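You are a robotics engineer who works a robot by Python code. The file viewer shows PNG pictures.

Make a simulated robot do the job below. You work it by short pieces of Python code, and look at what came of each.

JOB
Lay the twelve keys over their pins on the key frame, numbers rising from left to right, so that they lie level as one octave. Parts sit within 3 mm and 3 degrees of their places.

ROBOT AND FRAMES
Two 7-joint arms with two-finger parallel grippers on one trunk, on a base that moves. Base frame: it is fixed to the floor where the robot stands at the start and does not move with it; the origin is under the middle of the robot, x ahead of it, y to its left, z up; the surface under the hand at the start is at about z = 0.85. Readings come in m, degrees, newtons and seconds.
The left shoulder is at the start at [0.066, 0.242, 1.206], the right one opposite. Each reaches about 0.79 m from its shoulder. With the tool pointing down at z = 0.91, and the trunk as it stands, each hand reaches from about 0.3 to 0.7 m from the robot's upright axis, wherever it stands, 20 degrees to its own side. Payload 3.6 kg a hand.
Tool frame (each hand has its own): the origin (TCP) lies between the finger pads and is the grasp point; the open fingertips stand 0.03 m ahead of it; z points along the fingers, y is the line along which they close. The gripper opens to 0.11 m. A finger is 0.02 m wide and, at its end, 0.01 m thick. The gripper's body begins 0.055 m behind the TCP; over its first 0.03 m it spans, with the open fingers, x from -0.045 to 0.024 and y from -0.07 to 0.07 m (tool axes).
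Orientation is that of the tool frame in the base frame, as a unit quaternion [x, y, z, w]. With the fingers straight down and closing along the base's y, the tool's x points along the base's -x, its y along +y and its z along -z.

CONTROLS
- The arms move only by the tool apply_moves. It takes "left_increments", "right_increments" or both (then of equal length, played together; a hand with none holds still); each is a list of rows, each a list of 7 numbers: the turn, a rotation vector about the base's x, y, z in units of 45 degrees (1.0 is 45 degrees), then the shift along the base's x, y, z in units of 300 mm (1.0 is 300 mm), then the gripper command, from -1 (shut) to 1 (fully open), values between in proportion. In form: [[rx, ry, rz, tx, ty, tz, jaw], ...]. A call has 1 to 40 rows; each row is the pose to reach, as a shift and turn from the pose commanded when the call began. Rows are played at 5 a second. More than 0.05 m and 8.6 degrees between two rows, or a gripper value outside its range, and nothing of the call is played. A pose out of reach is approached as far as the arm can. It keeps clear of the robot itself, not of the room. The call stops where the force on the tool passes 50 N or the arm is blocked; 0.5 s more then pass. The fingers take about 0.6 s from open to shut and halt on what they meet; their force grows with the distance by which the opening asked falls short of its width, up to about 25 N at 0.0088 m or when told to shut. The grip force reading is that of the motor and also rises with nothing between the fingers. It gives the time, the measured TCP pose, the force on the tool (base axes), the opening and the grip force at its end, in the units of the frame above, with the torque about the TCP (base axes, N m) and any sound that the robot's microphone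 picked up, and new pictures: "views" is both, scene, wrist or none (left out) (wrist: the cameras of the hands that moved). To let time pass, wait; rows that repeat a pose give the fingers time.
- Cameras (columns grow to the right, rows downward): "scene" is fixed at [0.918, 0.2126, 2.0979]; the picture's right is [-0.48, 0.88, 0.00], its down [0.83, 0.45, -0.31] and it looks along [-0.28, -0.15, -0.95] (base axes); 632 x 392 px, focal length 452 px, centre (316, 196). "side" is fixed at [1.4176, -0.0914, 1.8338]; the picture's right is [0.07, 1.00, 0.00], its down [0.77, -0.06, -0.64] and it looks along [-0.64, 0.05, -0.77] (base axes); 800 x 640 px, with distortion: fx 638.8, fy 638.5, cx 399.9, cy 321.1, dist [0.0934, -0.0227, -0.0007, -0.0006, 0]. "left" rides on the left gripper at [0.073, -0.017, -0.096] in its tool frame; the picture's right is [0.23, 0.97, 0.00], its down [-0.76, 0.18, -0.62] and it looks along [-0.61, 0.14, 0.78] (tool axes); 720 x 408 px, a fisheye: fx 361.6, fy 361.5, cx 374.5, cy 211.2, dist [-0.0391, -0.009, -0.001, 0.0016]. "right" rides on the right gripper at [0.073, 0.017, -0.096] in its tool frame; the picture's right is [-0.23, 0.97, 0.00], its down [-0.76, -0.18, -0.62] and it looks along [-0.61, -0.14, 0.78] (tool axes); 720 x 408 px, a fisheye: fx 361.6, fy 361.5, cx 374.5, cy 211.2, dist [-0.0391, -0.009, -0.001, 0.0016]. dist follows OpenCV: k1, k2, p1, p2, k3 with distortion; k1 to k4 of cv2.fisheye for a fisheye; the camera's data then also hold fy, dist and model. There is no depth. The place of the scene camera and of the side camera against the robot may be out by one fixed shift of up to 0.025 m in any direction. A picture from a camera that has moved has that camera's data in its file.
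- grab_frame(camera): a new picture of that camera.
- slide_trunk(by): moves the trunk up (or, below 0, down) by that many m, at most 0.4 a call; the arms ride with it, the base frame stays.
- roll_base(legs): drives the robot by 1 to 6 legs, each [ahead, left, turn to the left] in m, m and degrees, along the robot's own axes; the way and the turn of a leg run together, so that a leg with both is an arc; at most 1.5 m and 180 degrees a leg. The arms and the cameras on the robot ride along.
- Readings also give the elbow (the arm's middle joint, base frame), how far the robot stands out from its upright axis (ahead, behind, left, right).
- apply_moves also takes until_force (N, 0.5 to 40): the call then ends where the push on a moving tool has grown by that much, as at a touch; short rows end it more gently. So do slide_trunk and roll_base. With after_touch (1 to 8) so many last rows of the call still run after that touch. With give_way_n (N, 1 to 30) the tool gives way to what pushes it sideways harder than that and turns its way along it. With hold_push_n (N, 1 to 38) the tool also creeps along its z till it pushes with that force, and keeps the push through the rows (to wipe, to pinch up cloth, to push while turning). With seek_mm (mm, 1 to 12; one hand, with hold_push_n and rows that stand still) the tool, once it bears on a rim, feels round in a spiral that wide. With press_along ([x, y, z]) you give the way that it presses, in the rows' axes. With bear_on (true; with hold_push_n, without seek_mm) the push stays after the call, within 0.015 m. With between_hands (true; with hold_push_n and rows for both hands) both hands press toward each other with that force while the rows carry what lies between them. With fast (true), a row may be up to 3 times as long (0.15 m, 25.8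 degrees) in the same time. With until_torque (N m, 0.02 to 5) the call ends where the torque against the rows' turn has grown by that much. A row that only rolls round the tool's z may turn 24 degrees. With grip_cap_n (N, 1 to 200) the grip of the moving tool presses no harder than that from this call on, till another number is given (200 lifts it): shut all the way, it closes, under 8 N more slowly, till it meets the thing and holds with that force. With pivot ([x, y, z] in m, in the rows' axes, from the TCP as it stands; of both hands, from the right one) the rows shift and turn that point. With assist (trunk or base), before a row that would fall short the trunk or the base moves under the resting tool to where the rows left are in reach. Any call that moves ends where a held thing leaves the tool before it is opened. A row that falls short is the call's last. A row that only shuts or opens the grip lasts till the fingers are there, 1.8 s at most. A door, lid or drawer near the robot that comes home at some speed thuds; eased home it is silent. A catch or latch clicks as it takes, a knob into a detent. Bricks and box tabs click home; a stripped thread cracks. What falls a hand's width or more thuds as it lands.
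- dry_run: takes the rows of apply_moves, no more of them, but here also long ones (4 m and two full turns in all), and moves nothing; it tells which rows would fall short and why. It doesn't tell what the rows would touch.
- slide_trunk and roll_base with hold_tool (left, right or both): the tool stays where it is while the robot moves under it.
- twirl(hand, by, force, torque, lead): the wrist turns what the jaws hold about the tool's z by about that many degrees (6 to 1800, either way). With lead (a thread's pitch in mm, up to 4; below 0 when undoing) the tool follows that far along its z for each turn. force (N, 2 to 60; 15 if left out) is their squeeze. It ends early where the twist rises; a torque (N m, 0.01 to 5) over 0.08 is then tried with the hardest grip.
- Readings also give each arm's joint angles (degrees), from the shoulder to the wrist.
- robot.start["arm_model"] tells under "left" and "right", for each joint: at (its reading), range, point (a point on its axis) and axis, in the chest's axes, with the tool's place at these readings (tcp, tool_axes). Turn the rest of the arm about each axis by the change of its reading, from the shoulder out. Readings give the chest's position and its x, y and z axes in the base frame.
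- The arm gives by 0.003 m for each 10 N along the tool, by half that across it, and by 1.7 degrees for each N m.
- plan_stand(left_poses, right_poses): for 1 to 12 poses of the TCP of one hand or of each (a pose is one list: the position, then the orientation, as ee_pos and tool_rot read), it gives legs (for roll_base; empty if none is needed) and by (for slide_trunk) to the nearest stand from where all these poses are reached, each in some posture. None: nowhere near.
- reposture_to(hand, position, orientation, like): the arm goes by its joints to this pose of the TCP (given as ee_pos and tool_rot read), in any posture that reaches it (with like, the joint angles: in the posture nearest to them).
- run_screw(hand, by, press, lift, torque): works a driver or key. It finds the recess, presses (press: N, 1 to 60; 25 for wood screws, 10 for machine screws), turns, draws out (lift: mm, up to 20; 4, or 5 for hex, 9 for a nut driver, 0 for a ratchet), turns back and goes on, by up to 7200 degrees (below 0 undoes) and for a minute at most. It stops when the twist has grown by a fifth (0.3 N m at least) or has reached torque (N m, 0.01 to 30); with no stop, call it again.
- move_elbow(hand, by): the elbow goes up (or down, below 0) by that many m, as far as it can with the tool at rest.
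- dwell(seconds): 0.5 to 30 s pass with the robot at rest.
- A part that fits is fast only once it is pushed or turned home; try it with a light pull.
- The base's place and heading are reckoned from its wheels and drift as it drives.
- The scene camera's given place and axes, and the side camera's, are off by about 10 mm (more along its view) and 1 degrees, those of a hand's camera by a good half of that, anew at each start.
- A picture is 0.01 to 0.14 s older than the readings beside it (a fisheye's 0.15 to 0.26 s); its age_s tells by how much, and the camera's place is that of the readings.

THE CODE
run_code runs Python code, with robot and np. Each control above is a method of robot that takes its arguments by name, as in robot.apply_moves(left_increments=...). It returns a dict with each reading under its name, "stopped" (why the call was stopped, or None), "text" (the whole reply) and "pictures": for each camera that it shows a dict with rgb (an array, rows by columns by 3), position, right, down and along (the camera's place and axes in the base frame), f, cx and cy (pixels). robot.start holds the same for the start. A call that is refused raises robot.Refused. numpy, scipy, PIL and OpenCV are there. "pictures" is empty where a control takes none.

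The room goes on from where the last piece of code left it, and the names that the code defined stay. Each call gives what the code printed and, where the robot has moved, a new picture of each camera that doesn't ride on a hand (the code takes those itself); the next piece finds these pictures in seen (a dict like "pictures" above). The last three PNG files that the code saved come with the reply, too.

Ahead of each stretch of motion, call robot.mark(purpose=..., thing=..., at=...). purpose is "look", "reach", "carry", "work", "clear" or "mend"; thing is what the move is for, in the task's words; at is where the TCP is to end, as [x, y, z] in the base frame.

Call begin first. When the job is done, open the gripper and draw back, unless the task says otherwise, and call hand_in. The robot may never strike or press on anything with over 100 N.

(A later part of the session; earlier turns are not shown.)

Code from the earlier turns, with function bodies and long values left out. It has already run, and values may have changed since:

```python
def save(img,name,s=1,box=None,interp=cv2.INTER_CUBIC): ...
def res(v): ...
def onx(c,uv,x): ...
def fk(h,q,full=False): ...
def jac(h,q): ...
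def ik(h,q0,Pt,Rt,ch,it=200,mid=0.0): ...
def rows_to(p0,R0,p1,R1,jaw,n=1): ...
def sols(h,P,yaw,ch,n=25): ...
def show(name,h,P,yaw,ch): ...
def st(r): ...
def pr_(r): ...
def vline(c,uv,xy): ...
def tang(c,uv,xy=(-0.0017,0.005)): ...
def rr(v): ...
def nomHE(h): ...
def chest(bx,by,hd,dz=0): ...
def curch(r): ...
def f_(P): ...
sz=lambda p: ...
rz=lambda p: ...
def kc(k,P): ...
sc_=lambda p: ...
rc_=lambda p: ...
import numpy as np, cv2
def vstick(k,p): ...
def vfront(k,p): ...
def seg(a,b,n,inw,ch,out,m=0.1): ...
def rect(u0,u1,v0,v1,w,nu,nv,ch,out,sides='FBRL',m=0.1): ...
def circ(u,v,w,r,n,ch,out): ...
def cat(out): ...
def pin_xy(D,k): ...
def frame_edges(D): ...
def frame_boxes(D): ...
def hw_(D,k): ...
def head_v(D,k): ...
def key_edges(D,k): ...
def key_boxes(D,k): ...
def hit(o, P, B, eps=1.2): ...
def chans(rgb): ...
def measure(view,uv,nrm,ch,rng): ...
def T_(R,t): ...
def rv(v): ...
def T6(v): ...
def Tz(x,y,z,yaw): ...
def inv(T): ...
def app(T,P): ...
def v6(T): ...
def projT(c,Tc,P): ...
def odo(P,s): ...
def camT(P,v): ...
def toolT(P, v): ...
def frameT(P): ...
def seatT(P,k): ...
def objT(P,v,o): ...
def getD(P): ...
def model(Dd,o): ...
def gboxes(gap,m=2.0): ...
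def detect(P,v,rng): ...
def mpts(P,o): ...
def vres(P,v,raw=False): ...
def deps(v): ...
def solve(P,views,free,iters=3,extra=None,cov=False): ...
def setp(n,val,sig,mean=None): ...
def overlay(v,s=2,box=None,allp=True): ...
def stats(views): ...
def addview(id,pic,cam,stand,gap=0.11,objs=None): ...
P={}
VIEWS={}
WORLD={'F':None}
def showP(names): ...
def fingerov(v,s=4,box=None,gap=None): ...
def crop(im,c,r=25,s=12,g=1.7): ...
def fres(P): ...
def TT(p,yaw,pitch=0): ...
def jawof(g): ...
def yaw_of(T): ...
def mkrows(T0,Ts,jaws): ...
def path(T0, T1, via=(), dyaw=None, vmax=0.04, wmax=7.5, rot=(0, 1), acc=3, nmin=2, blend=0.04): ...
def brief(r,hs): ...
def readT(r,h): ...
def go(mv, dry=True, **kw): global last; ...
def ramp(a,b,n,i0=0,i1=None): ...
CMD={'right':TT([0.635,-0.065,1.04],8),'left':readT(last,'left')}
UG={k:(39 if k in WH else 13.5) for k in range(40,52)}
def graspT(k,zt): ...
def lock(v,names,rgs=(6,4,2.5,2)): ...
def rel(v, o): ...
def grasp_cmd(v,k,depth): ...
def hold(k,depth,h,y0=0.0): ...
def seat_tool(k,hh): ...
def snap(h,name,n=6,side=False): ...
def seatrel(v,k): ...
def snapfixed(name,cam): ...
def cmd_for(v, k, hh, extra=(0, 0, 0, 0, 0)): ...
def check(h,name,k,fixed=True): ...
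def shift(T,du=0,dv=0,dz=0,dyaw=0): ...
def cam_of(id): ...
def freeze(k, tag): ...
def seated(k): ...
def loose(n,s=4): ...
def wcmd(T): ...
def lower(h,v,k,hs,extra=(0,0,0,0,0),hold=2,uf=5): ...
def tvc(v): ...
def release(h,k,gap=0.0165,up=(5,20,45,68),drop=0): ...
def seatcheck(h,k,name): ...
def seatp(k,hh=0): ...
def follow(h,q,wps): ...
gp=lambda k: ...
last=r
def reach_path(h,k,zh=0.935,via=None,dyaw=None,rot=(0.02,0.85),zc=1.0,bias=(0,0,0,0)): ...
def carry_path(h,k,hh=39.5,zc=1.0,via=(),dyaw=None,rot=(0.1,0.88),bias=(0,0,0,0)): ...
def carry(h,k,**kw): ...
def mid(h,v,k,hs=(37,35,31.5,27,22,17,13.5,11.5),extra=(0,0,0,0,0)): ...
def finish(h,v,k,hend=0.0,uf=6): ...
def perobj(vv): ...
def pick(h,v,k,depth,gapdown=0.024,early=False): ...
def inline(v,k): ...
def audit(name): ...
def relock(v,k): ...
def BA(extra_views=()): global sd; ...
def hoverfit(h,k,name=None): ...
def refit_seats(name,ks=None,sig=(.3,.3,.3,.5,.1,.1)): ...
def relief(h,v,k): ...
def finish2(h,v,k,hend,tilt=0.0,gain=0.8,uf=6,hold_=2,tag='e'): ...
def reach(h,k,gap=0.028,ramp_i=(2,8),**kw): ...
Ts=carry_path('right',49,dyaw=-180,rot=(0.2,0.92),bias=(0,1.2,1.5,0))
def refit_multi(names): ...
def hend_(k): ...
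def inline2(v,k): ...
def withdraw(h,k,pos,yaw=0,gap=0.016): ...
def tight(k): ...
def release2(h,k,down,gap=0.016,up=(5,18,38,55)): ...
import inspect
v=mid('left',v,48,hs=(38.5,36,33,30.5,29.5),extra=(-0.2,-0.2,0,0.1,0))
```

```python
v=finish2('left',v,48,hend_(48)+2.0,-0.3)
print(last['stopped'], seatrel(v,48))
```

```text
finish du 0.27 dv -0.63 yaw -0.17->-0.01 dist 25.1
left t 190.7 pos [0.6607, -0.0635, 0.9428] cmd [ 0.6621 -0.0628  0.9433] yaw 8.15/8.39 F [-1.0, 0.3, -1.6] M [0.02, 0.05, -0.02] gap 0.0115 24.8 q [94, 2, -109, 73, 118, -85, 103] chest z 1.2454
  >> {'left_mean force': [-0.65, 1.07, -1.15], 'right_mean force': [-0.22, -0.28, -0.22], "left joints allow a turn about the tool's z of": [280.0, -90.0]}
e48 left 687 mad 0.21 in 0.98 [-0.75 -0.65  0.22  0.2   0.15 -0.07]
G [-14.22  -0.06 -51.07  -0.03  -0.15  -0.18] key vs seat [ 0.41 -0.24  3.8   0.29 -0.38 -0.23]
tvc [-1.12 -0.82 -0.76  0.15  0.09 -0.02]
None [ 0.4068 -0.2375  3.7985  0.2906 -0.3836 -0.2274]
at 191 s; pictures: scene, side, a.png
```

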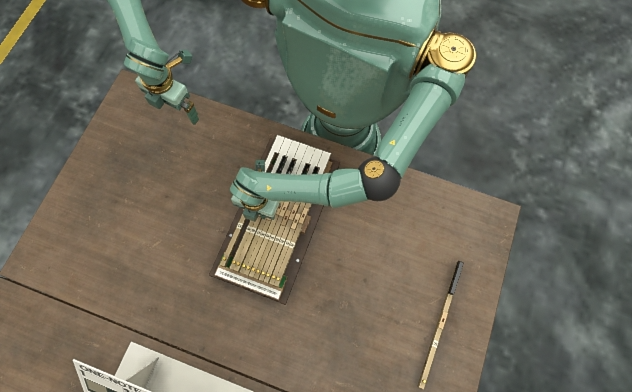

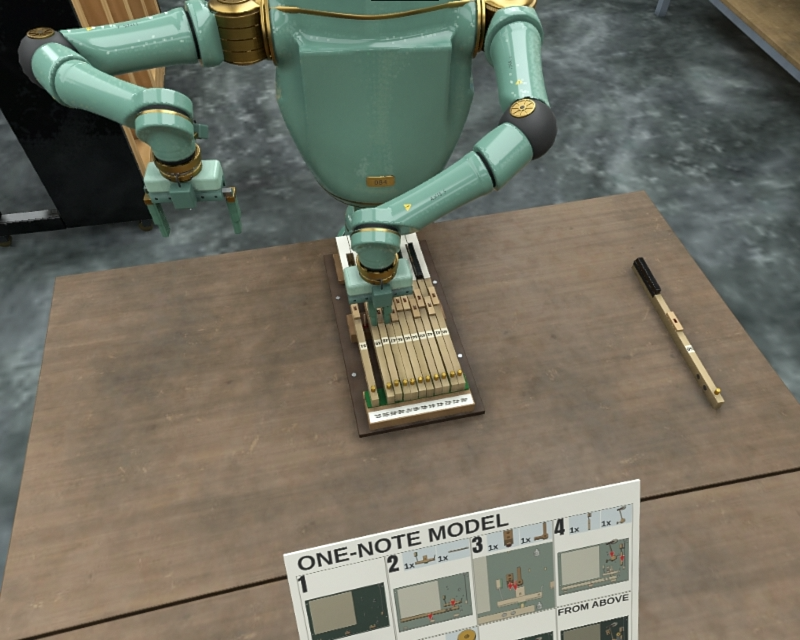

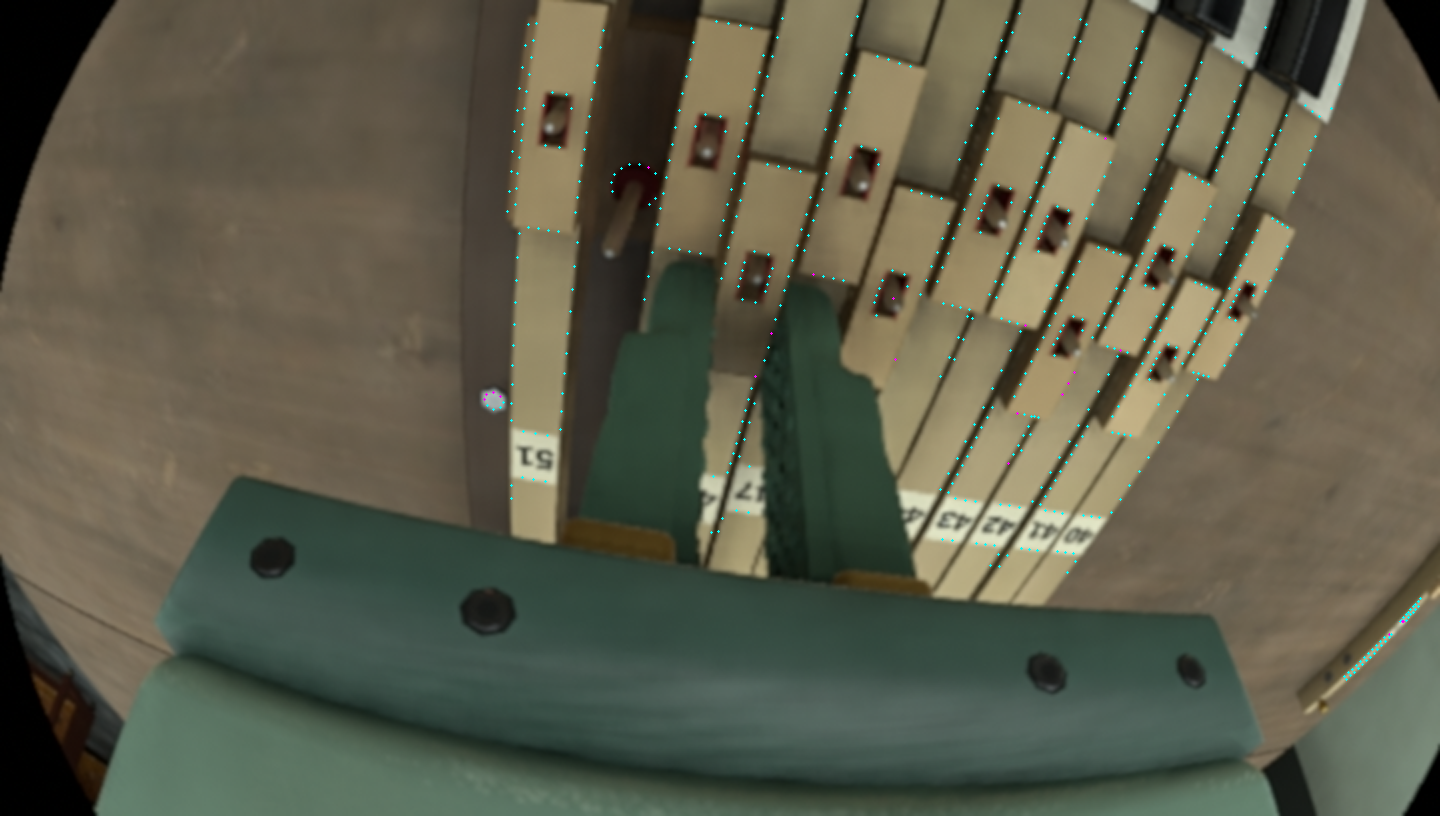

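```python
r=release('left',48,gap=0.016,up=(5,18,38,55))
v=seatcheck('left',48,'s48'); audit('s48'); save(overlay(v),'a.png')
```

```text
left t 192.4 pos [0.6606, -0.0655, 0.9988] cmd [ 0.6621 -0.0628  0.9983] yaw 8.15/8.39 F [0.7, 0.1, -0.4] M [-0.01, 0.0, 0.0] gap 0.0159 0.2 q [100, 3, -107, 77, 124, -90, 106] chest z 1.2454
  >> {"left joints allow a turn about the tool's z of": [300.0, -90.0]}
s48 left 668 mad 0.16 in 0.97 [-0.22 -2.4   1.68  0.06  0.11 -0.23]
seated 48 [ 0.03  0.13 -0.65  0.71 -0.2  -0.22]
audit all as modelled
at 192 s; pictures: scene, side, a.png
```

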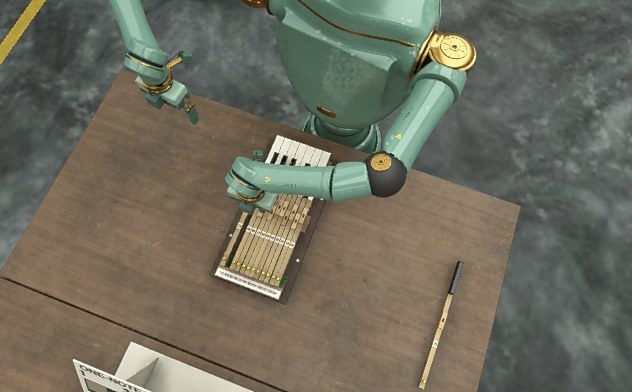

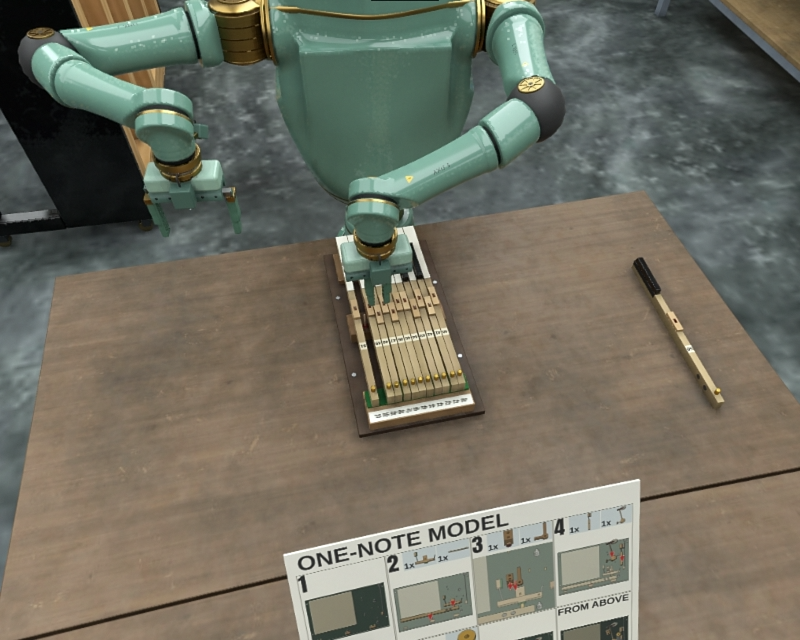

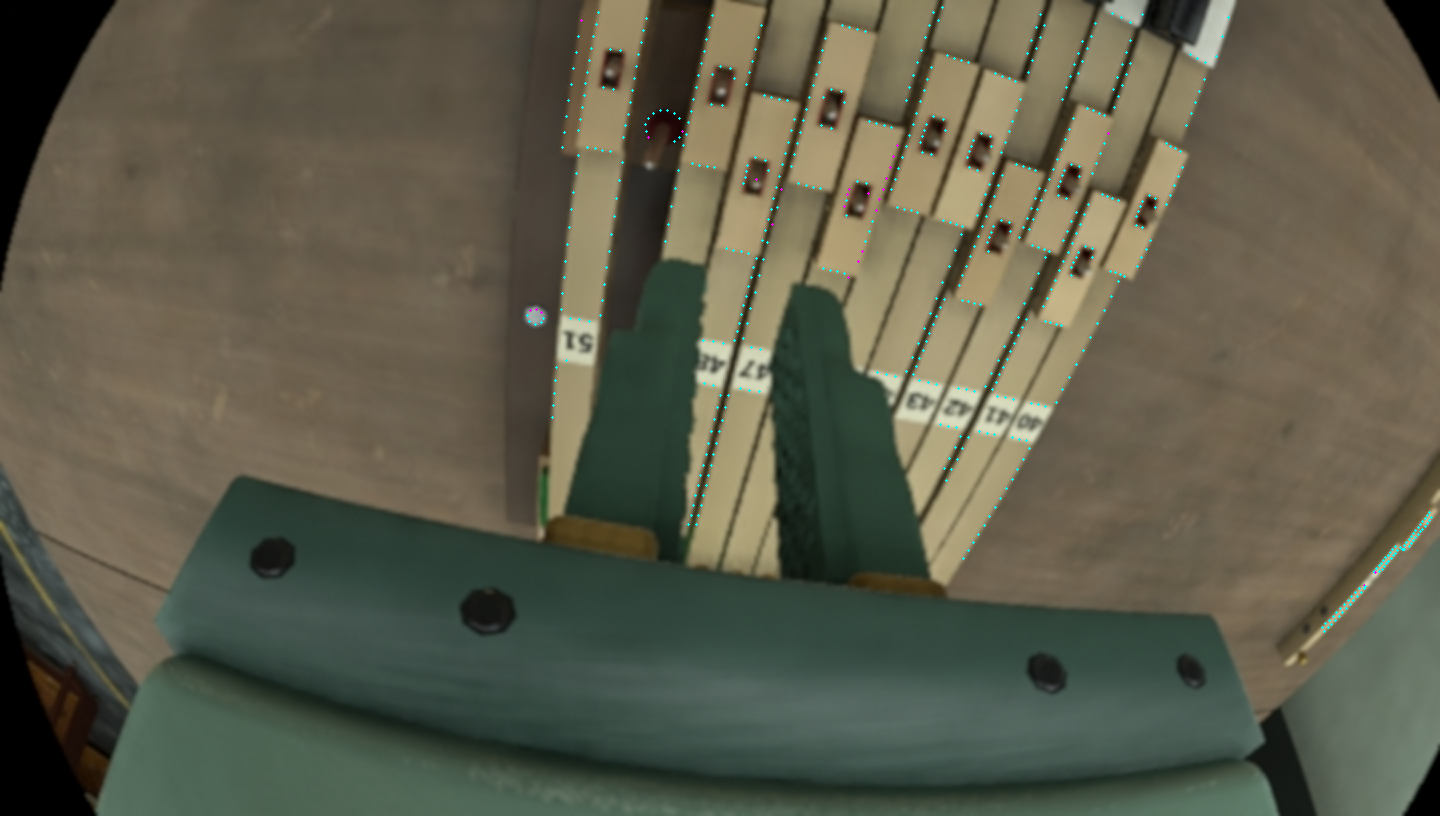

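```python
P['K50old']=P['K50'].copy(); P['K50']=P['K50b'].copy()
print(P['K50'],WORLD[50])
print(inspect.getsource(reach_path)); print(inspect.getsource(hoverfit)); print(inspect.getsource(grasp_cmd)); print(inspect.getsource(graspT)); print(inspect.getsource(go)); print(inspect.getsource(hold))
Ts=reach_path('left',50,bias=(0.5,0.8,0.5,-0.2),zh=0.935)
print(np.round([T[:3,3] for T in Ts],3)); print([round(yaw_of(T),1) for T in Ts])
```

```text
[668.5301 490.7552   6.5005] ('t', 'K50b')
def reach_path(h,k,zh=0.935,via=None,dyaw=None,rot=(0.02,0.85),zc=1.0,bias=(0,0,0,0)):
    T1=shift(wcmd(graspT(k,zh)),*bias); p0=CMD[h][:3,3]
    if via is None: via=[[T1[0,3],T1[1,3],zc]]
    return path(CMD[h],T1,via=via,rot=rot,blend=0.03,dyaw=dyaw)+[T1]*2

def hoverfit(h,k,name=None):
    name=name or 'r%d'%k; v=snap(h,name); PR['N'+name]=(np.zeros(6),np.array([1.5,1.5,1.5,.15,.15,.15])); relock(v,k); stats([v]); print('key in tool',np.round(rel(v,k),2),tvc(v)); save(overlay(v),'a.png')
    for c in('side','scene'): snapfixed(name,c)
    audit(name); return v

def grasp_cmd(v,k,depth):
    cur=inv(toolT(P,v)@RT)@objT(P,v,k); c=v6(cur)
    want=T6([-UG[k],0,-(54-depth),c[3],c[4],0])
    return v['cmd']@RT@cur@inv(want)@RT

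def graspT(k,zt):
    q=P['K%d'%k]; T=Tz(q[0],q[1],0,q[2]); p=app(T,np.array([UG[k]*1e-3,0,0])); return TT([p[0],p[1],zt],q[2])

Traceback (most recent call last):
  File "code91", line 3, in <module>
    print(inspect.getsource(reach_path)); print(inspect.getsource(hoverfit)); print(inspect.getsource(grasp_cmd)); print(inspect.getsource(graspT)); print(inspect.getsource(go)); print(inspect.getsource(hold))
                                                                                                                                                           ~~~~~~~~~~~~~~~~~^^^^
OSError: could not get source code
at 192 s; pictures: none, as the robot has not moved
```

```python
from scipy.spatial.transform import Rotation as Rr
def rows_of(T0,Ts,j=0):
    return [list(map(float,np.r_[np.degrees(Rr.from_matrix(T[:3,:3]@T0[:3,:3].T).as_rotvec())/45,(T[:3,3]-T0[:3,3])/0.3,j])) for T in Ts]
Ts=reach_path('left',50,bias=(0.5,0.8,0.5,-0.2),zh=0.935)
print(np.round([T[:3,3] for T in Ts],3)); print([round(yaw_of(T),1) for T in Ts]); print(UG)
print(robot.dry_run(left_increments=rows_of(CMD['left'],Ts+[shift(Ts[-1],dz=-36)]))['text'])
# is key 50 still where modelled?
for c in ('side','scene'):
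    vv=VIEWS['s48'+c]; detect(P,vv,2.0); print(c,perobj(vv).get(50))
```

```text
[[ 0.663 -0.05   0.998]
 [ 0.664 -0.025  0.998]
 [ 0.665  0.013  0.999]
 [ 0.666  0.052  0.999]
 [ 0.668  0.09   0.999]
 [ 0.669  0.128  0.999]
 [ 0.671  0.166  0.999]
 [ 0.672  0.204  0.999]
 [ 0.674  0.242  0.999]
 [ 0.675  0.281  0.999]
 [ 0.676  0.319  0.999]
 [ 0.678  0.357  1.   ]
 [ 0.679  0.395  1.   ]
 [ 0.681  0.433  1.   ]
 [ 0.682  0.471  0.999]
 [ 0.683  0.495  0.974]
 [ 0.683  0.495  0.948]
 [ 0.683  0.495  0.936]
 [ 0.683  0.495  0.936]
 [ 0.683  0.495  0.936]]
[np.float64(8.4), np.float64(8.3), np.float64(8.2), np.float64(8.0), np.float64(7.9), np.float64(7.7), np.float64(7.4), np.float64(7.2), np.float64(7.0), np.float64(6.8), np.float64(6.6), np.float64(6.4), np.float64(6.3), np.float64(6.2), np.float64(6.1), np.float64(6.1), np.float64(6.1), np.float64(6.1), np.float64(6.1), np.float64(6.1)]
{40: 39, 41: 13.5, 42: 39, 43: 13.5, 44: 39, 45: 39, 46: 13.5, 47: 39, 48: 13.5, 49: 39, 50: 13.5, 51: 39}
every row is in reach
side (116, 0.04)
scene (116, 0.06)
at 192 s; pictures: scene, side
```

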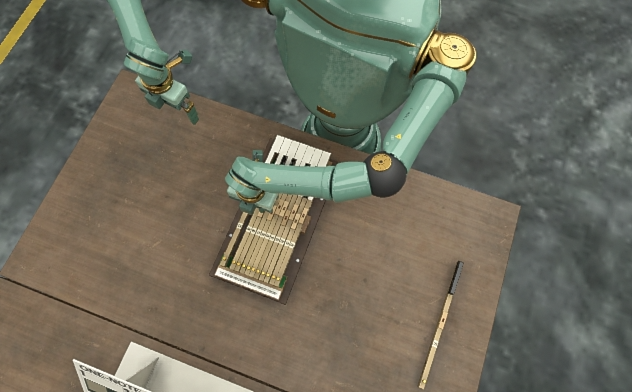

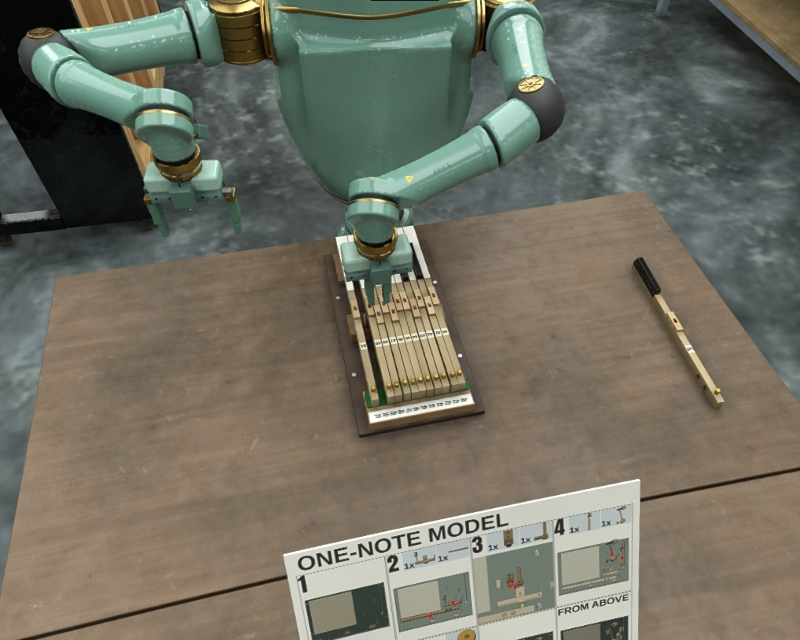

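```python
v=reach('left',50,bias=(0.5,0.8,0.5,-0.2),zh=0.935)
```

```text
left t 196.5 pos [0.6842, 0.4938, 0.9357] cmd [0.6829 0.4949 0.9355] yaw 6.42/6.10 F [-0.7, 0.1, -0.5] M [0.02, -0.01, -0.04] gap 0.0279 0.0 q [89, 58, -104, 57, 122, -85, 28] chest z 1.244
  >> {'left_mean force': [0.46, 0.23, -0.3], 'right_mean force': [0.05, 0.56, 0.02], "left joints allow a turn about the tool's z of": [200.0, -150.0]}
-6 74 [ -9.31   1.19 -87.04  -0.09  -0.1   -0.23]
-3 96 [-15.73   1.2  -86.85  -0.11   0.    -0.22]
0 96 [-15.73   1.19 -86.84  -0.11   0.    -0.22]
3 96 [-15.73   1.19 -86.84  -0.11   0.    -0.22]
6 75 [-17.05   1.3  -87.74  -0.13   0.1   -0.22]
r50 left 99 mad 0.16 in 0.98 [ 0.27  0.7   1.49  0.05  0.14 -0.17]
key in tool [-15.73   1.2  -86.85  -0.11   0.    -0.22] [ 1.73 -2.1  -1.45  0.11 -0.    0.42]
audit all as modelled
at 197 s; pictures: scene, side, a.png
```

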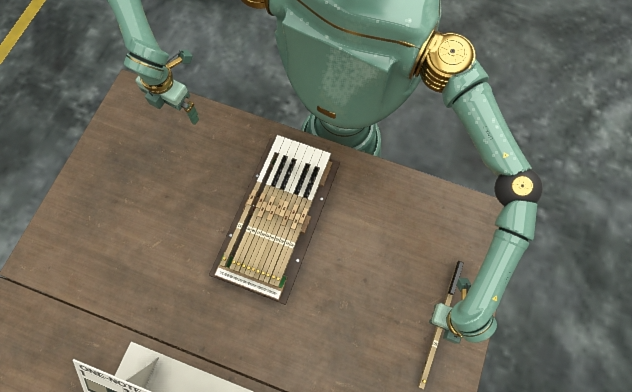

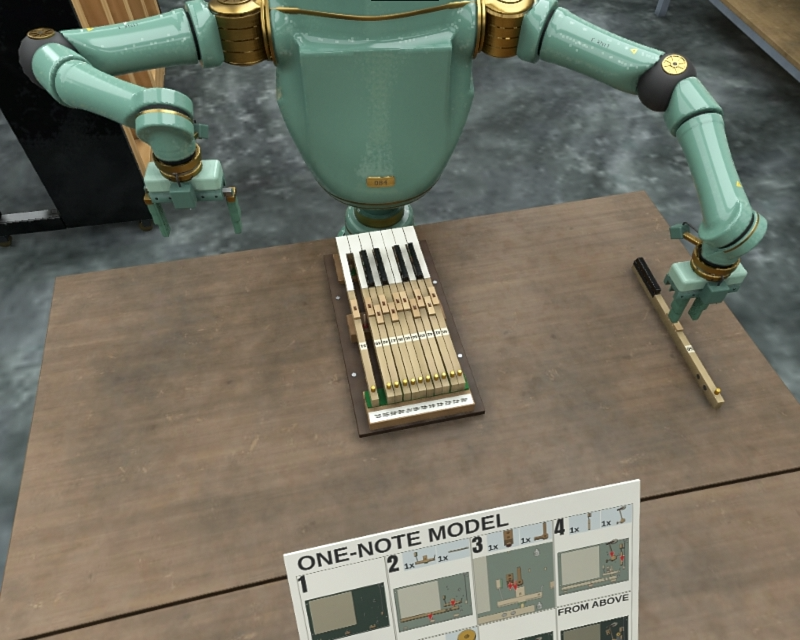

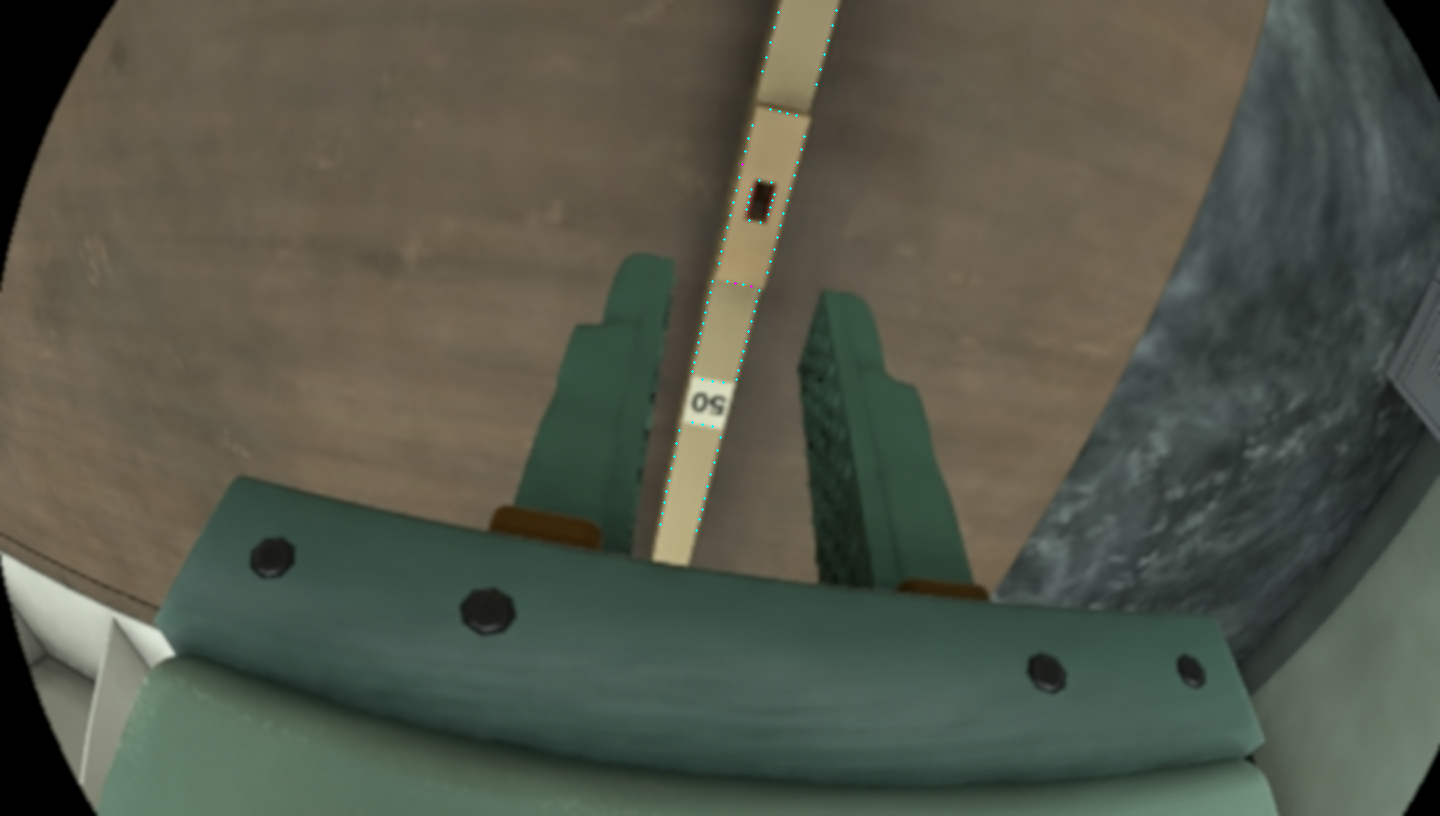

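```python
w=pick('left',v,50,2.8,0.022)
save(overlay(w),'a.png')
Ts=carry_path('left',50,zc=1.014,bias=(0.8,1.3,1.0,0))
print(len(Ts)); print(np.round([T[:3,3] for T in Ts],3))
print(robot.dry_run(left_increments=rows_of(CMD['left'],Ts+[shift(Ts[-1],dz=-38)],-1))['text'])
```

```text
left t 198.2 pos [0.6803, 0.4949, 0.8993] cmd [0.6806 0.4958 0.8999] yaw 6.19/5.88 F [-0.4, 1.4, 0.5] M [-0.01, -0.02, 0.01] gap 0.0116 25.2 q [83, 56, -103, 53, 122, -80, 24] chest z 1.244
  >> {"left joints allow a turn about the tool's z of": [200.0, -160.0]}
g50 left 59 mad 0.27 in 0.97 [-0.  0. -0.  0. -0.  0.]
G [-11.62  -0.16 -51.39  -0.03  -0.29  -0.1 ]
24
[[ 0.681  0.496  0.913]
 [ 0.681  0.496  0.939]
 [ 0.681  0.496  0.978]
 [ 0.68   0.481  1.011]
 [ 0.679  0.442  1.014]
 [ 0.678  0.403  1.014]
 [ 0.677  0.364  1.014]
 [ 0.675  0.325  1.014]
 [ 0.674  0.285  1.014]
 [ 0.673  0.246  1.014]
 [ 0.672  0.207  1.014]
 [ 0.671  0.168  1.014]
 [ 0.67   0.128  1.014]
 [ 0.668  0.089  1.014]
 [ 0.667  0.05   1.014]
 [ 0.666  0.01   1.014]
 [ 0.665 -0.029  1.014]
 [ 0.664 -0.068  1.013]
 [ 0.663 -0.089  1.001]
 [ 0.663 -0.089  0.987]
 [ 0.663 -0.089  0.982]
 [ 0.663 -0.089  0.979]
 [ 0.663 -0.089  0.979]
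 [ 0.663 -0.089  0.979]]
every row is in reach
at 198 s; pictures: scene, side, a.png
```

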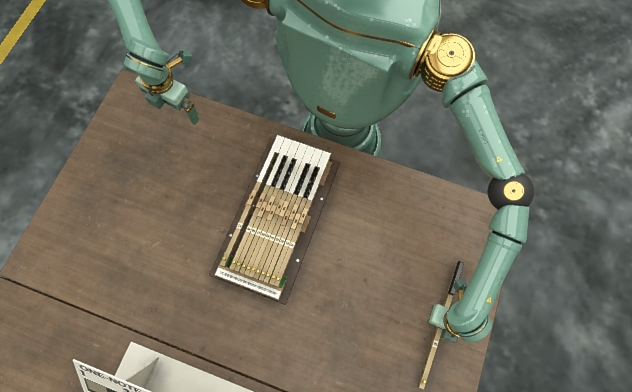

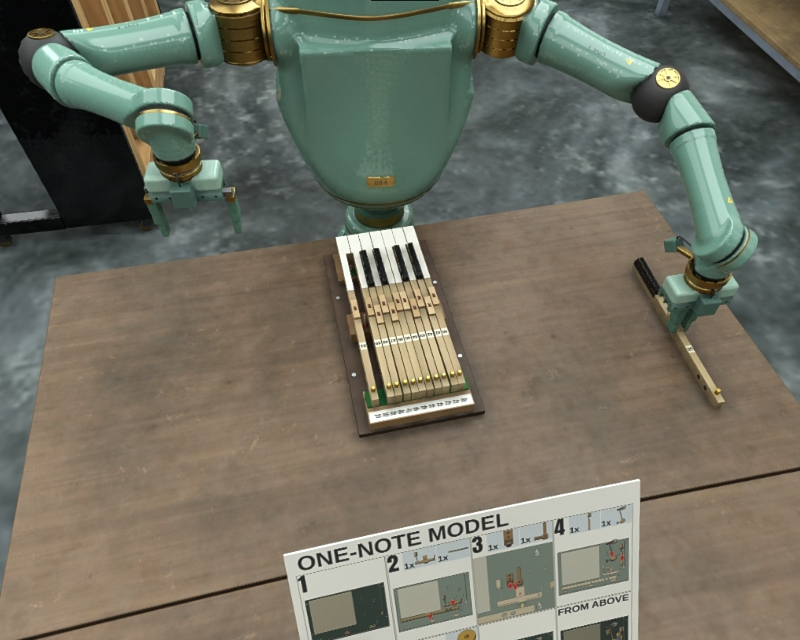

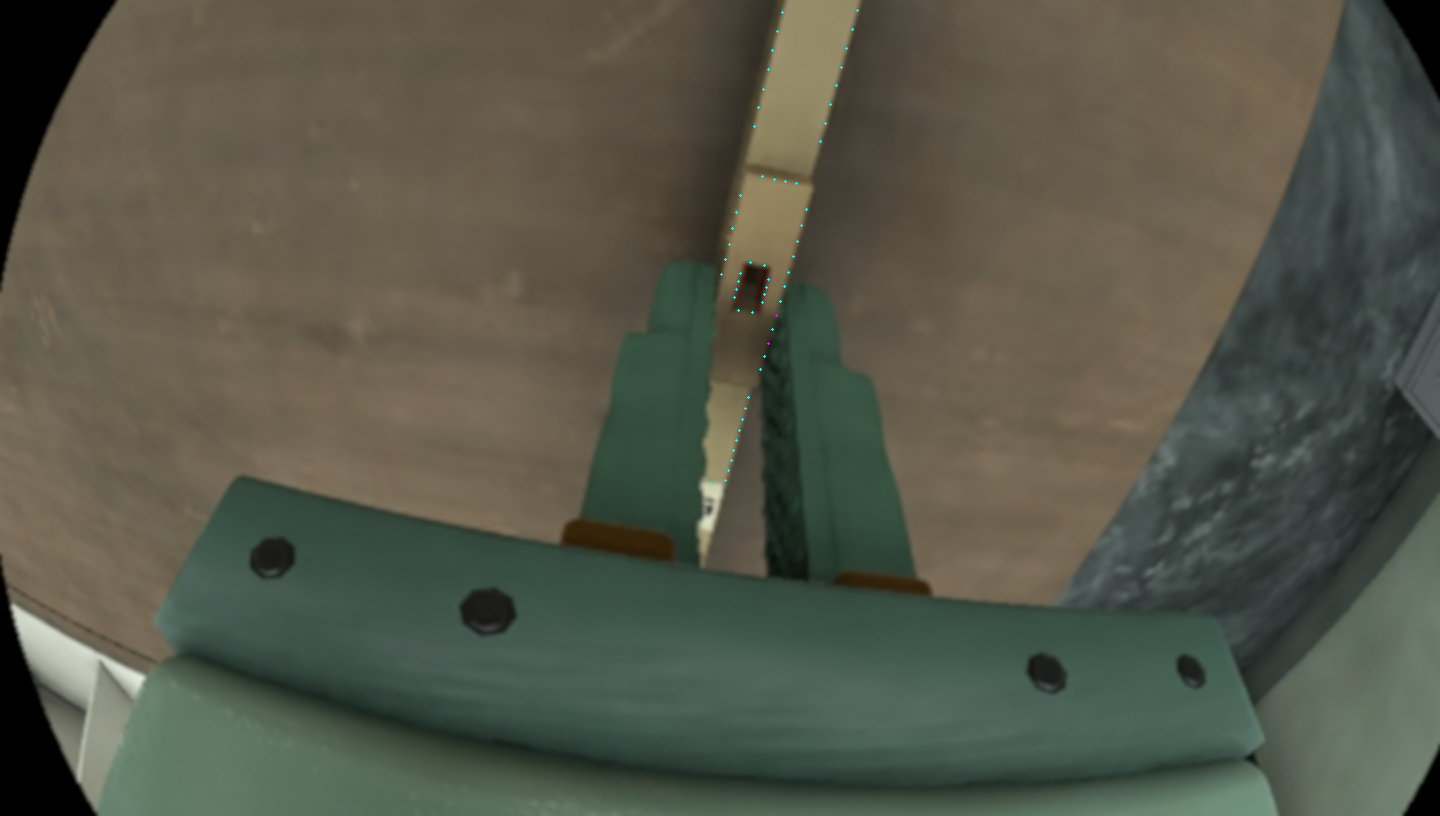

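```python
print({k:np.round(val,2) for k,val in P.items() if not (k[0] in 'NSGK' and any(ch.isdigit() for ch in k)) and not k.startswith('N')})
for k in (49,50,51): print(k,np.round(v6(inv(seatT(P,50))@seatT(P,k)),2))
```

```text
{'D': array([  23.56,   22.02, -177.72, -131.81,  -10.74,    9.8 ,    5.38, -193.54, -116.38,   91.63,  -14.94,  -13.72,   35.58,   -1.88,  166.74,  198.16,   89.99,
         -0.33,  205.  ,  226.23,   90.48,   -4.41,  -80.18,  109.63,   99.95,  -24.3 ,    3.29,    5.98,    5.99,   11.06,   24.  ,   30.06,   25.63,   21.67,
          0.13,    5.04,    2.6 ,   77.22,   92.74,  199.67, -200.93, -149.32,  -50.36, -170.  ,  -73.98,  -21.72]), 'F': array([621.18, -35.66, 887.63,   8.62]), 'zt': array([847.21]), 'Eside': array([ 0.14,  0.  , -0.01, -0.02,  0.  ,  0.24,  1.  ]), 'Escene': array([ 0.15,  0.  , -0.33, -0.17,  0.  ,  0.27,  1.63]), 'Eleft': array([ 0.3 , -0.44, -0.21, -0.21,  0.  ,  0.51, -0.53]), 'Eright': array([ 0.14, -0.2 ,  0.18,  0.02,  0.  ,  0.35, -0.41]), 'Cside': array([-11.37,  14.29,  -8.56,   0.  ,  -0.49,   0.5 ]), 'Cscene': array([-17.39,   5.54,  -4.02,   0.64,   0.77,   0.4 ]), 'Hleft': array([ 1.88,  2.94,  0.83, -0.16, -0.11,  0.57]), 'Hright': array([-4.01, -1.79, 18.27,  0.55,  0.69, -0.28]), 'O0': array([ 0.81, -2.75,  0.54]), 'O1': array([-0.02,  1.16, -0.21]), 'OB': array([0., 0., 0.]), 'pad': array([ 9.78,  0.9 , 30.74]), 'OA': array([ 1.19, -4.18,  0.2 ])}
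49 [-22.02  13.46   0.     0.     0.     0.  ]
50 [0. 0. 0. 0. 0. 0.]
51 [-22.02 -13.46   0.     0.     0.     0.  ]
at 198 s; pictures: none, as the robot has not moved
```

```python
v=carry('left',50,zc=1.014,bias=(1.0,1.3,1.0,-0.1)); refit_multi(['h50']); print(seatrel(v,50),tvc(v)); audit('h50')
save(overlay(v),'a.png')
```

```text
left t 203.1 pos [0.6636, -0.0891, 0.9781] cmd [ 0.6633 -0.0887  0.9795] yaw 8.38/8.41 F [0.8, 0.8, -0.4] M [-0.01, 0.02, -0.01] gap 0.0116 24.3 q [97, -2, -107, 70, 124, -89, 104] chest z 1.2457
  >> {'left_mean force': [-0.64, 0.08, -0.77], 'right_mean force': [0.29, -0.01, -0.26], "left joints allow a turn about the tool's z of": [290.0, -90.0]}
h50 left 619 mad 0.19 in 0.95 [ 1.4  -1.95 -0.04  0.15  0.2   0.04]
G [-11.71  -0.16 -51.36  -0.07  -0.09  -0.17] key vs seat [ 0.33  0.84 39.84  0.2   0.48 -0.  ]
tvc [-0.33 -0.66 -0.75  0.24  0.27  0.16]
h50 left 587 mad 0.15 in 0.96 [ 1.23 -1.94 -0.01  0.16  0.24  0.04]
40 [-0.48 -0.24 -0.48  0.1   0.07 -0.  ]
41 [-0.43  0.19 -0.55 -0.07 -0.17  0.1 ]
42 [-0.41 -0.32 -0.57  0.01 -0.04 -0.12]
43 [-0.21 -0.07 -0.51 -0.07 -0.09  0.08]
44 [-0.03  0.01 -0.63  0.27 -0.01 -0.09]
45 [-0.36  0.09 -0.58 -0.13 -0.09  0.14]
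46 [-0.06 -0.02 -0.47  0.01  0.02 -0.1 ]
47 [-0.23  0.1  -0.62 -0.08 -0.18  0.04]
48 [-0.16 -0.33 -0.64  0.07  0.05 -0.36]
49 [ 0.13 -0.17 -0.86  0.35 -0.11 -0.  ]
51 [ 0.33 -0.38 -0.69 -0.02 -0.09 -0.12]
[ 0.3276  0.8005 39.8178  0.2328  0.5017  0.0227] [-0.31 -0.72 -0.78  0.27  0.29  0.19]
audit [('side', 50, (82, 0.38))]
at 203 s; pictures: scene, side, a.png
```

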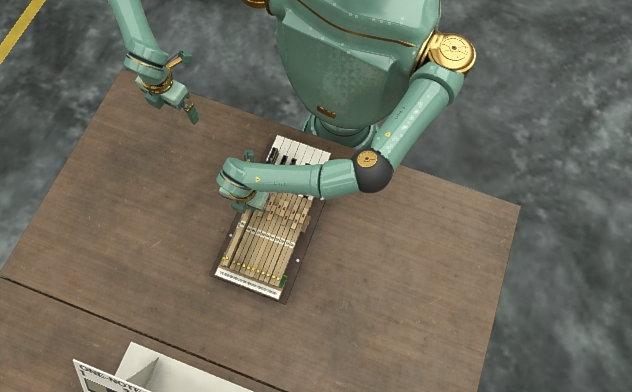

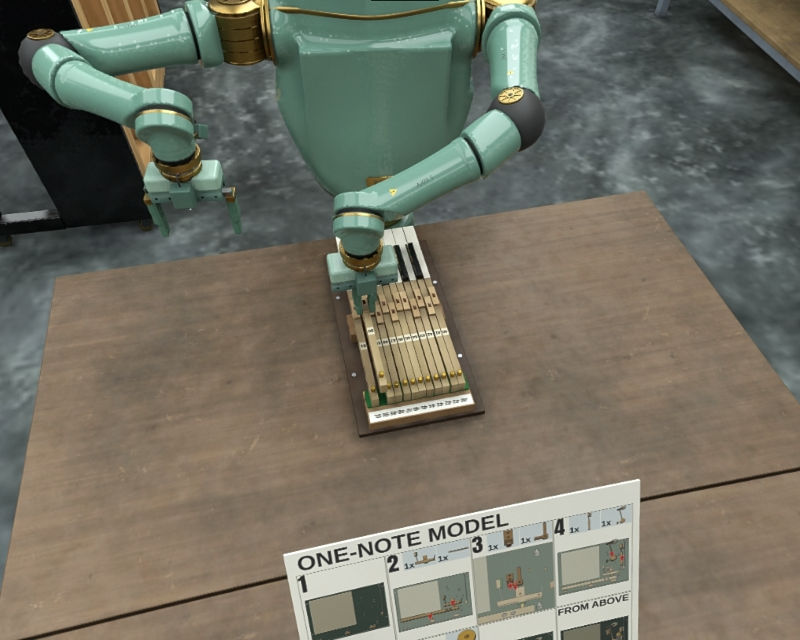

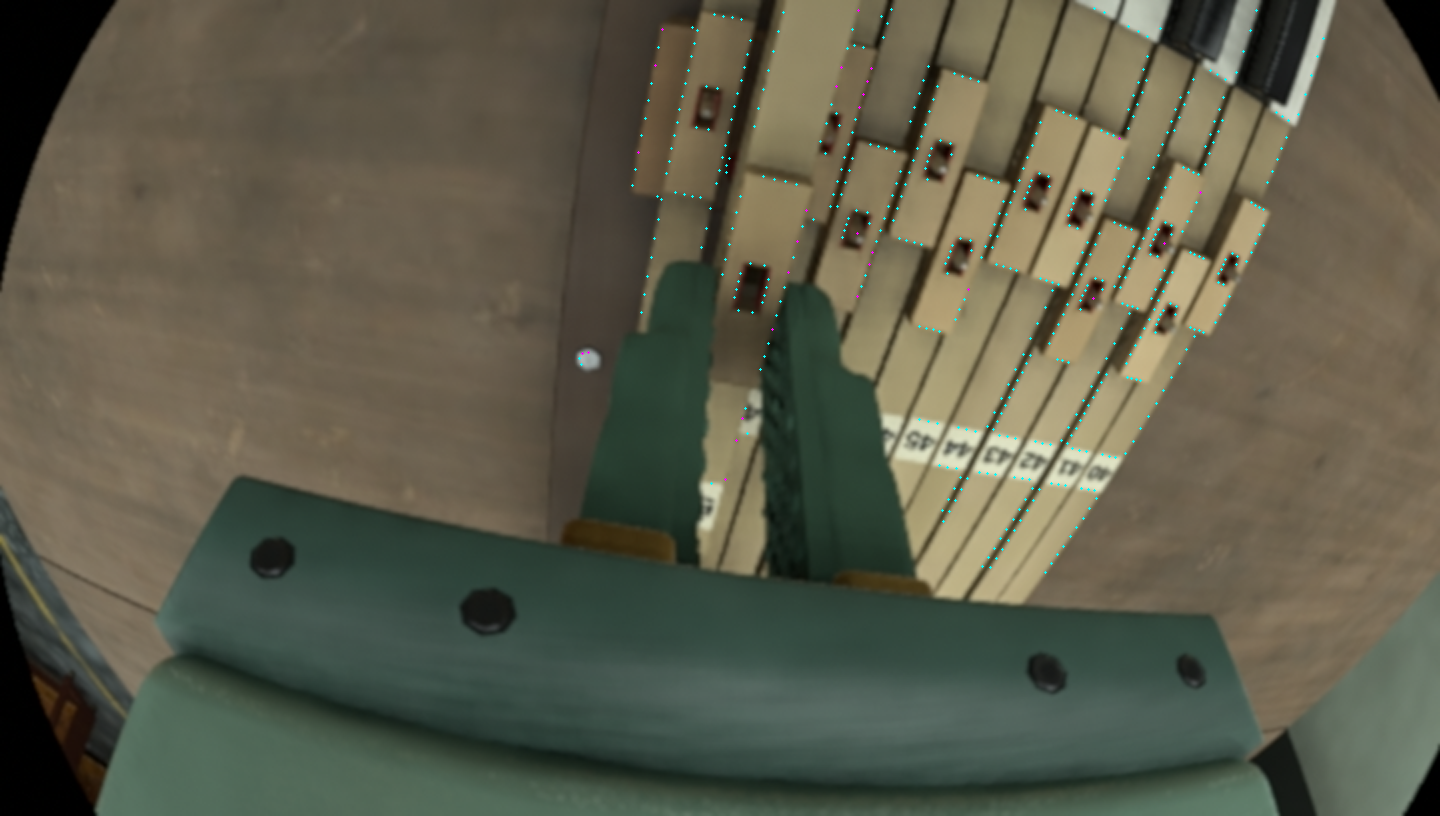

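```python
tight(50)
v=mid('left',v,50,hs=(38.5,36,33,30.5,29.5),extra=(0.35,-0.05,0,0.1,0))
print(inline2(v,50), seatrel(v,50), hend_(50)); save(overlay(v),'a.png')
```

```text
left t 204.7 pos [0.6629, -0.0894, 0.9702] cmd [ 0.6631 -0.0894  0.9692] yaw 8.38/8.39 F [-1.3, -0.2, 0.1] M [-0.03, 0.1, 0.02] gap 0.0116 25.2 q [96, -2, -107, 70, 122, -88, 104] chest z 1.2457
  >> {'left_mean force': [-0.12, 0.08, -0.27], 'right_mean force': [-0.44, 0.06, 0.07], "left joints allow a turn about the tool's z of": [290.0, -90.0]}
m50 left 605 mad 0.18 in 0.97 [ 0.04 -0.6   1.06  0.02  0.26 -0.11]
G [-11.64  -0.18 -51.55  -0.11  -0.1   -0.21] key vs seat [ 0.4   0.32 31.06 -0.13 -0.11 -0.  ]
tvc [-0.51 -0.24  1.02  0.18  0.1   0.23]
True [ 0.3953  0.3245 31.0629 -0.1279 -0.108  -0.0048] 3.649126493473588
at 205 s; pictures: scene, side, a.png
```

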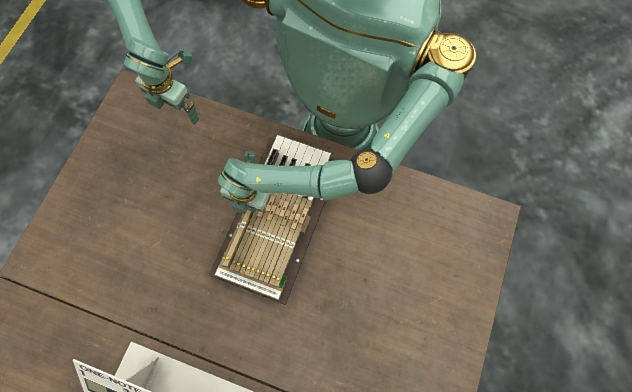

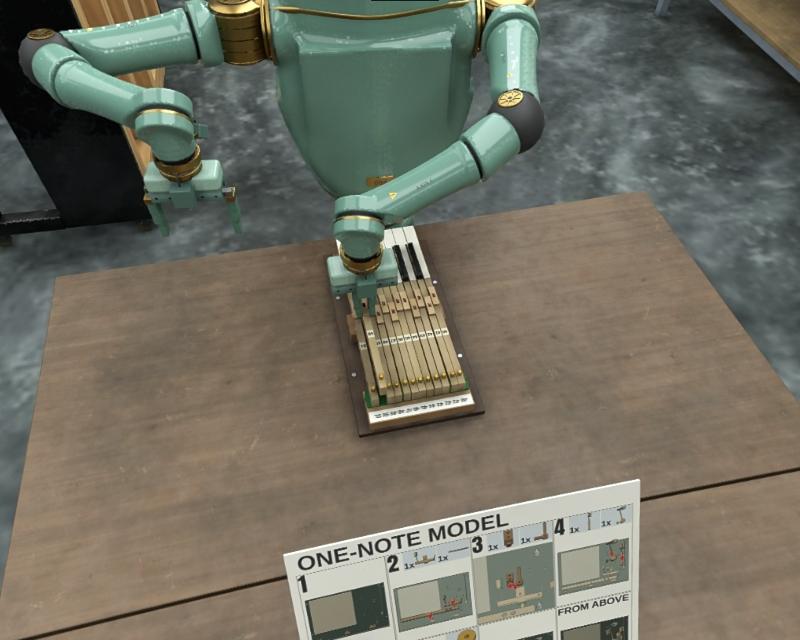

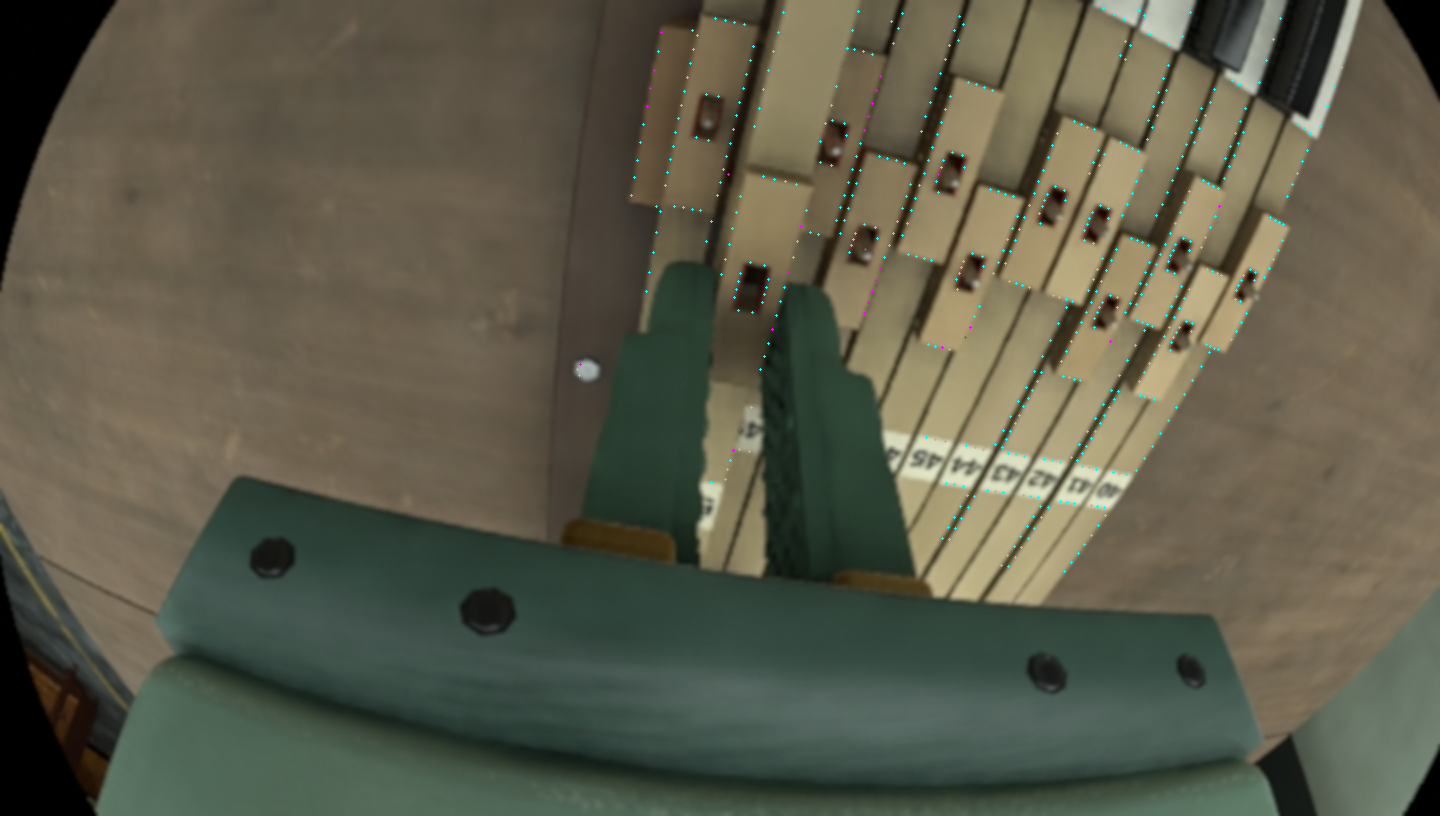

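```python
v=finish2('left',v,50,hend_(50)+1.6,-0.3)
print(last['stopped'], seatrel(v,50))
```

```text
finish du -0.00 dv 0.00 yaw -0.00->-0.00 dist 25.8
left t 207.5 pos [0.6602, -0.0898, 0.9437] cmd [ 0.6627 -0.0897  0.9435] yaw 8.60/8.40 F [2.9, -0.7, 0.2] M [-0.03, -0.1, 0.01] gap 0.0116 25.0 q [93, -2, -108, 69, 119, -85, 103] chest z 1.2457
  >> {'left_mean force': [2.34, 0.07, 0.22], 'right_mean force': [-0.12, -0.06, 0.02], "left joints allow a turn about the tool's z of": [280.0, -90.0]}
e50 left 635 mad 0.20 in 0.99 [ 0.1  -0.68  1.31  0.14  0.2  -0.07]
G [-11.79  -0.17 -51.11  -0.04  -0.18  -0.19] key vs seat [-0.68  0.14  4.33 -0.04 -0.34  0.06]
tvc [-1.2  -0.24 -0.35  0.15  0.14  0.27]
None [-0.6779  0.1436  4.3263 -0.0355 -0.3375  0.0604]
at 208 s; pictures: scene, side, a.png
```

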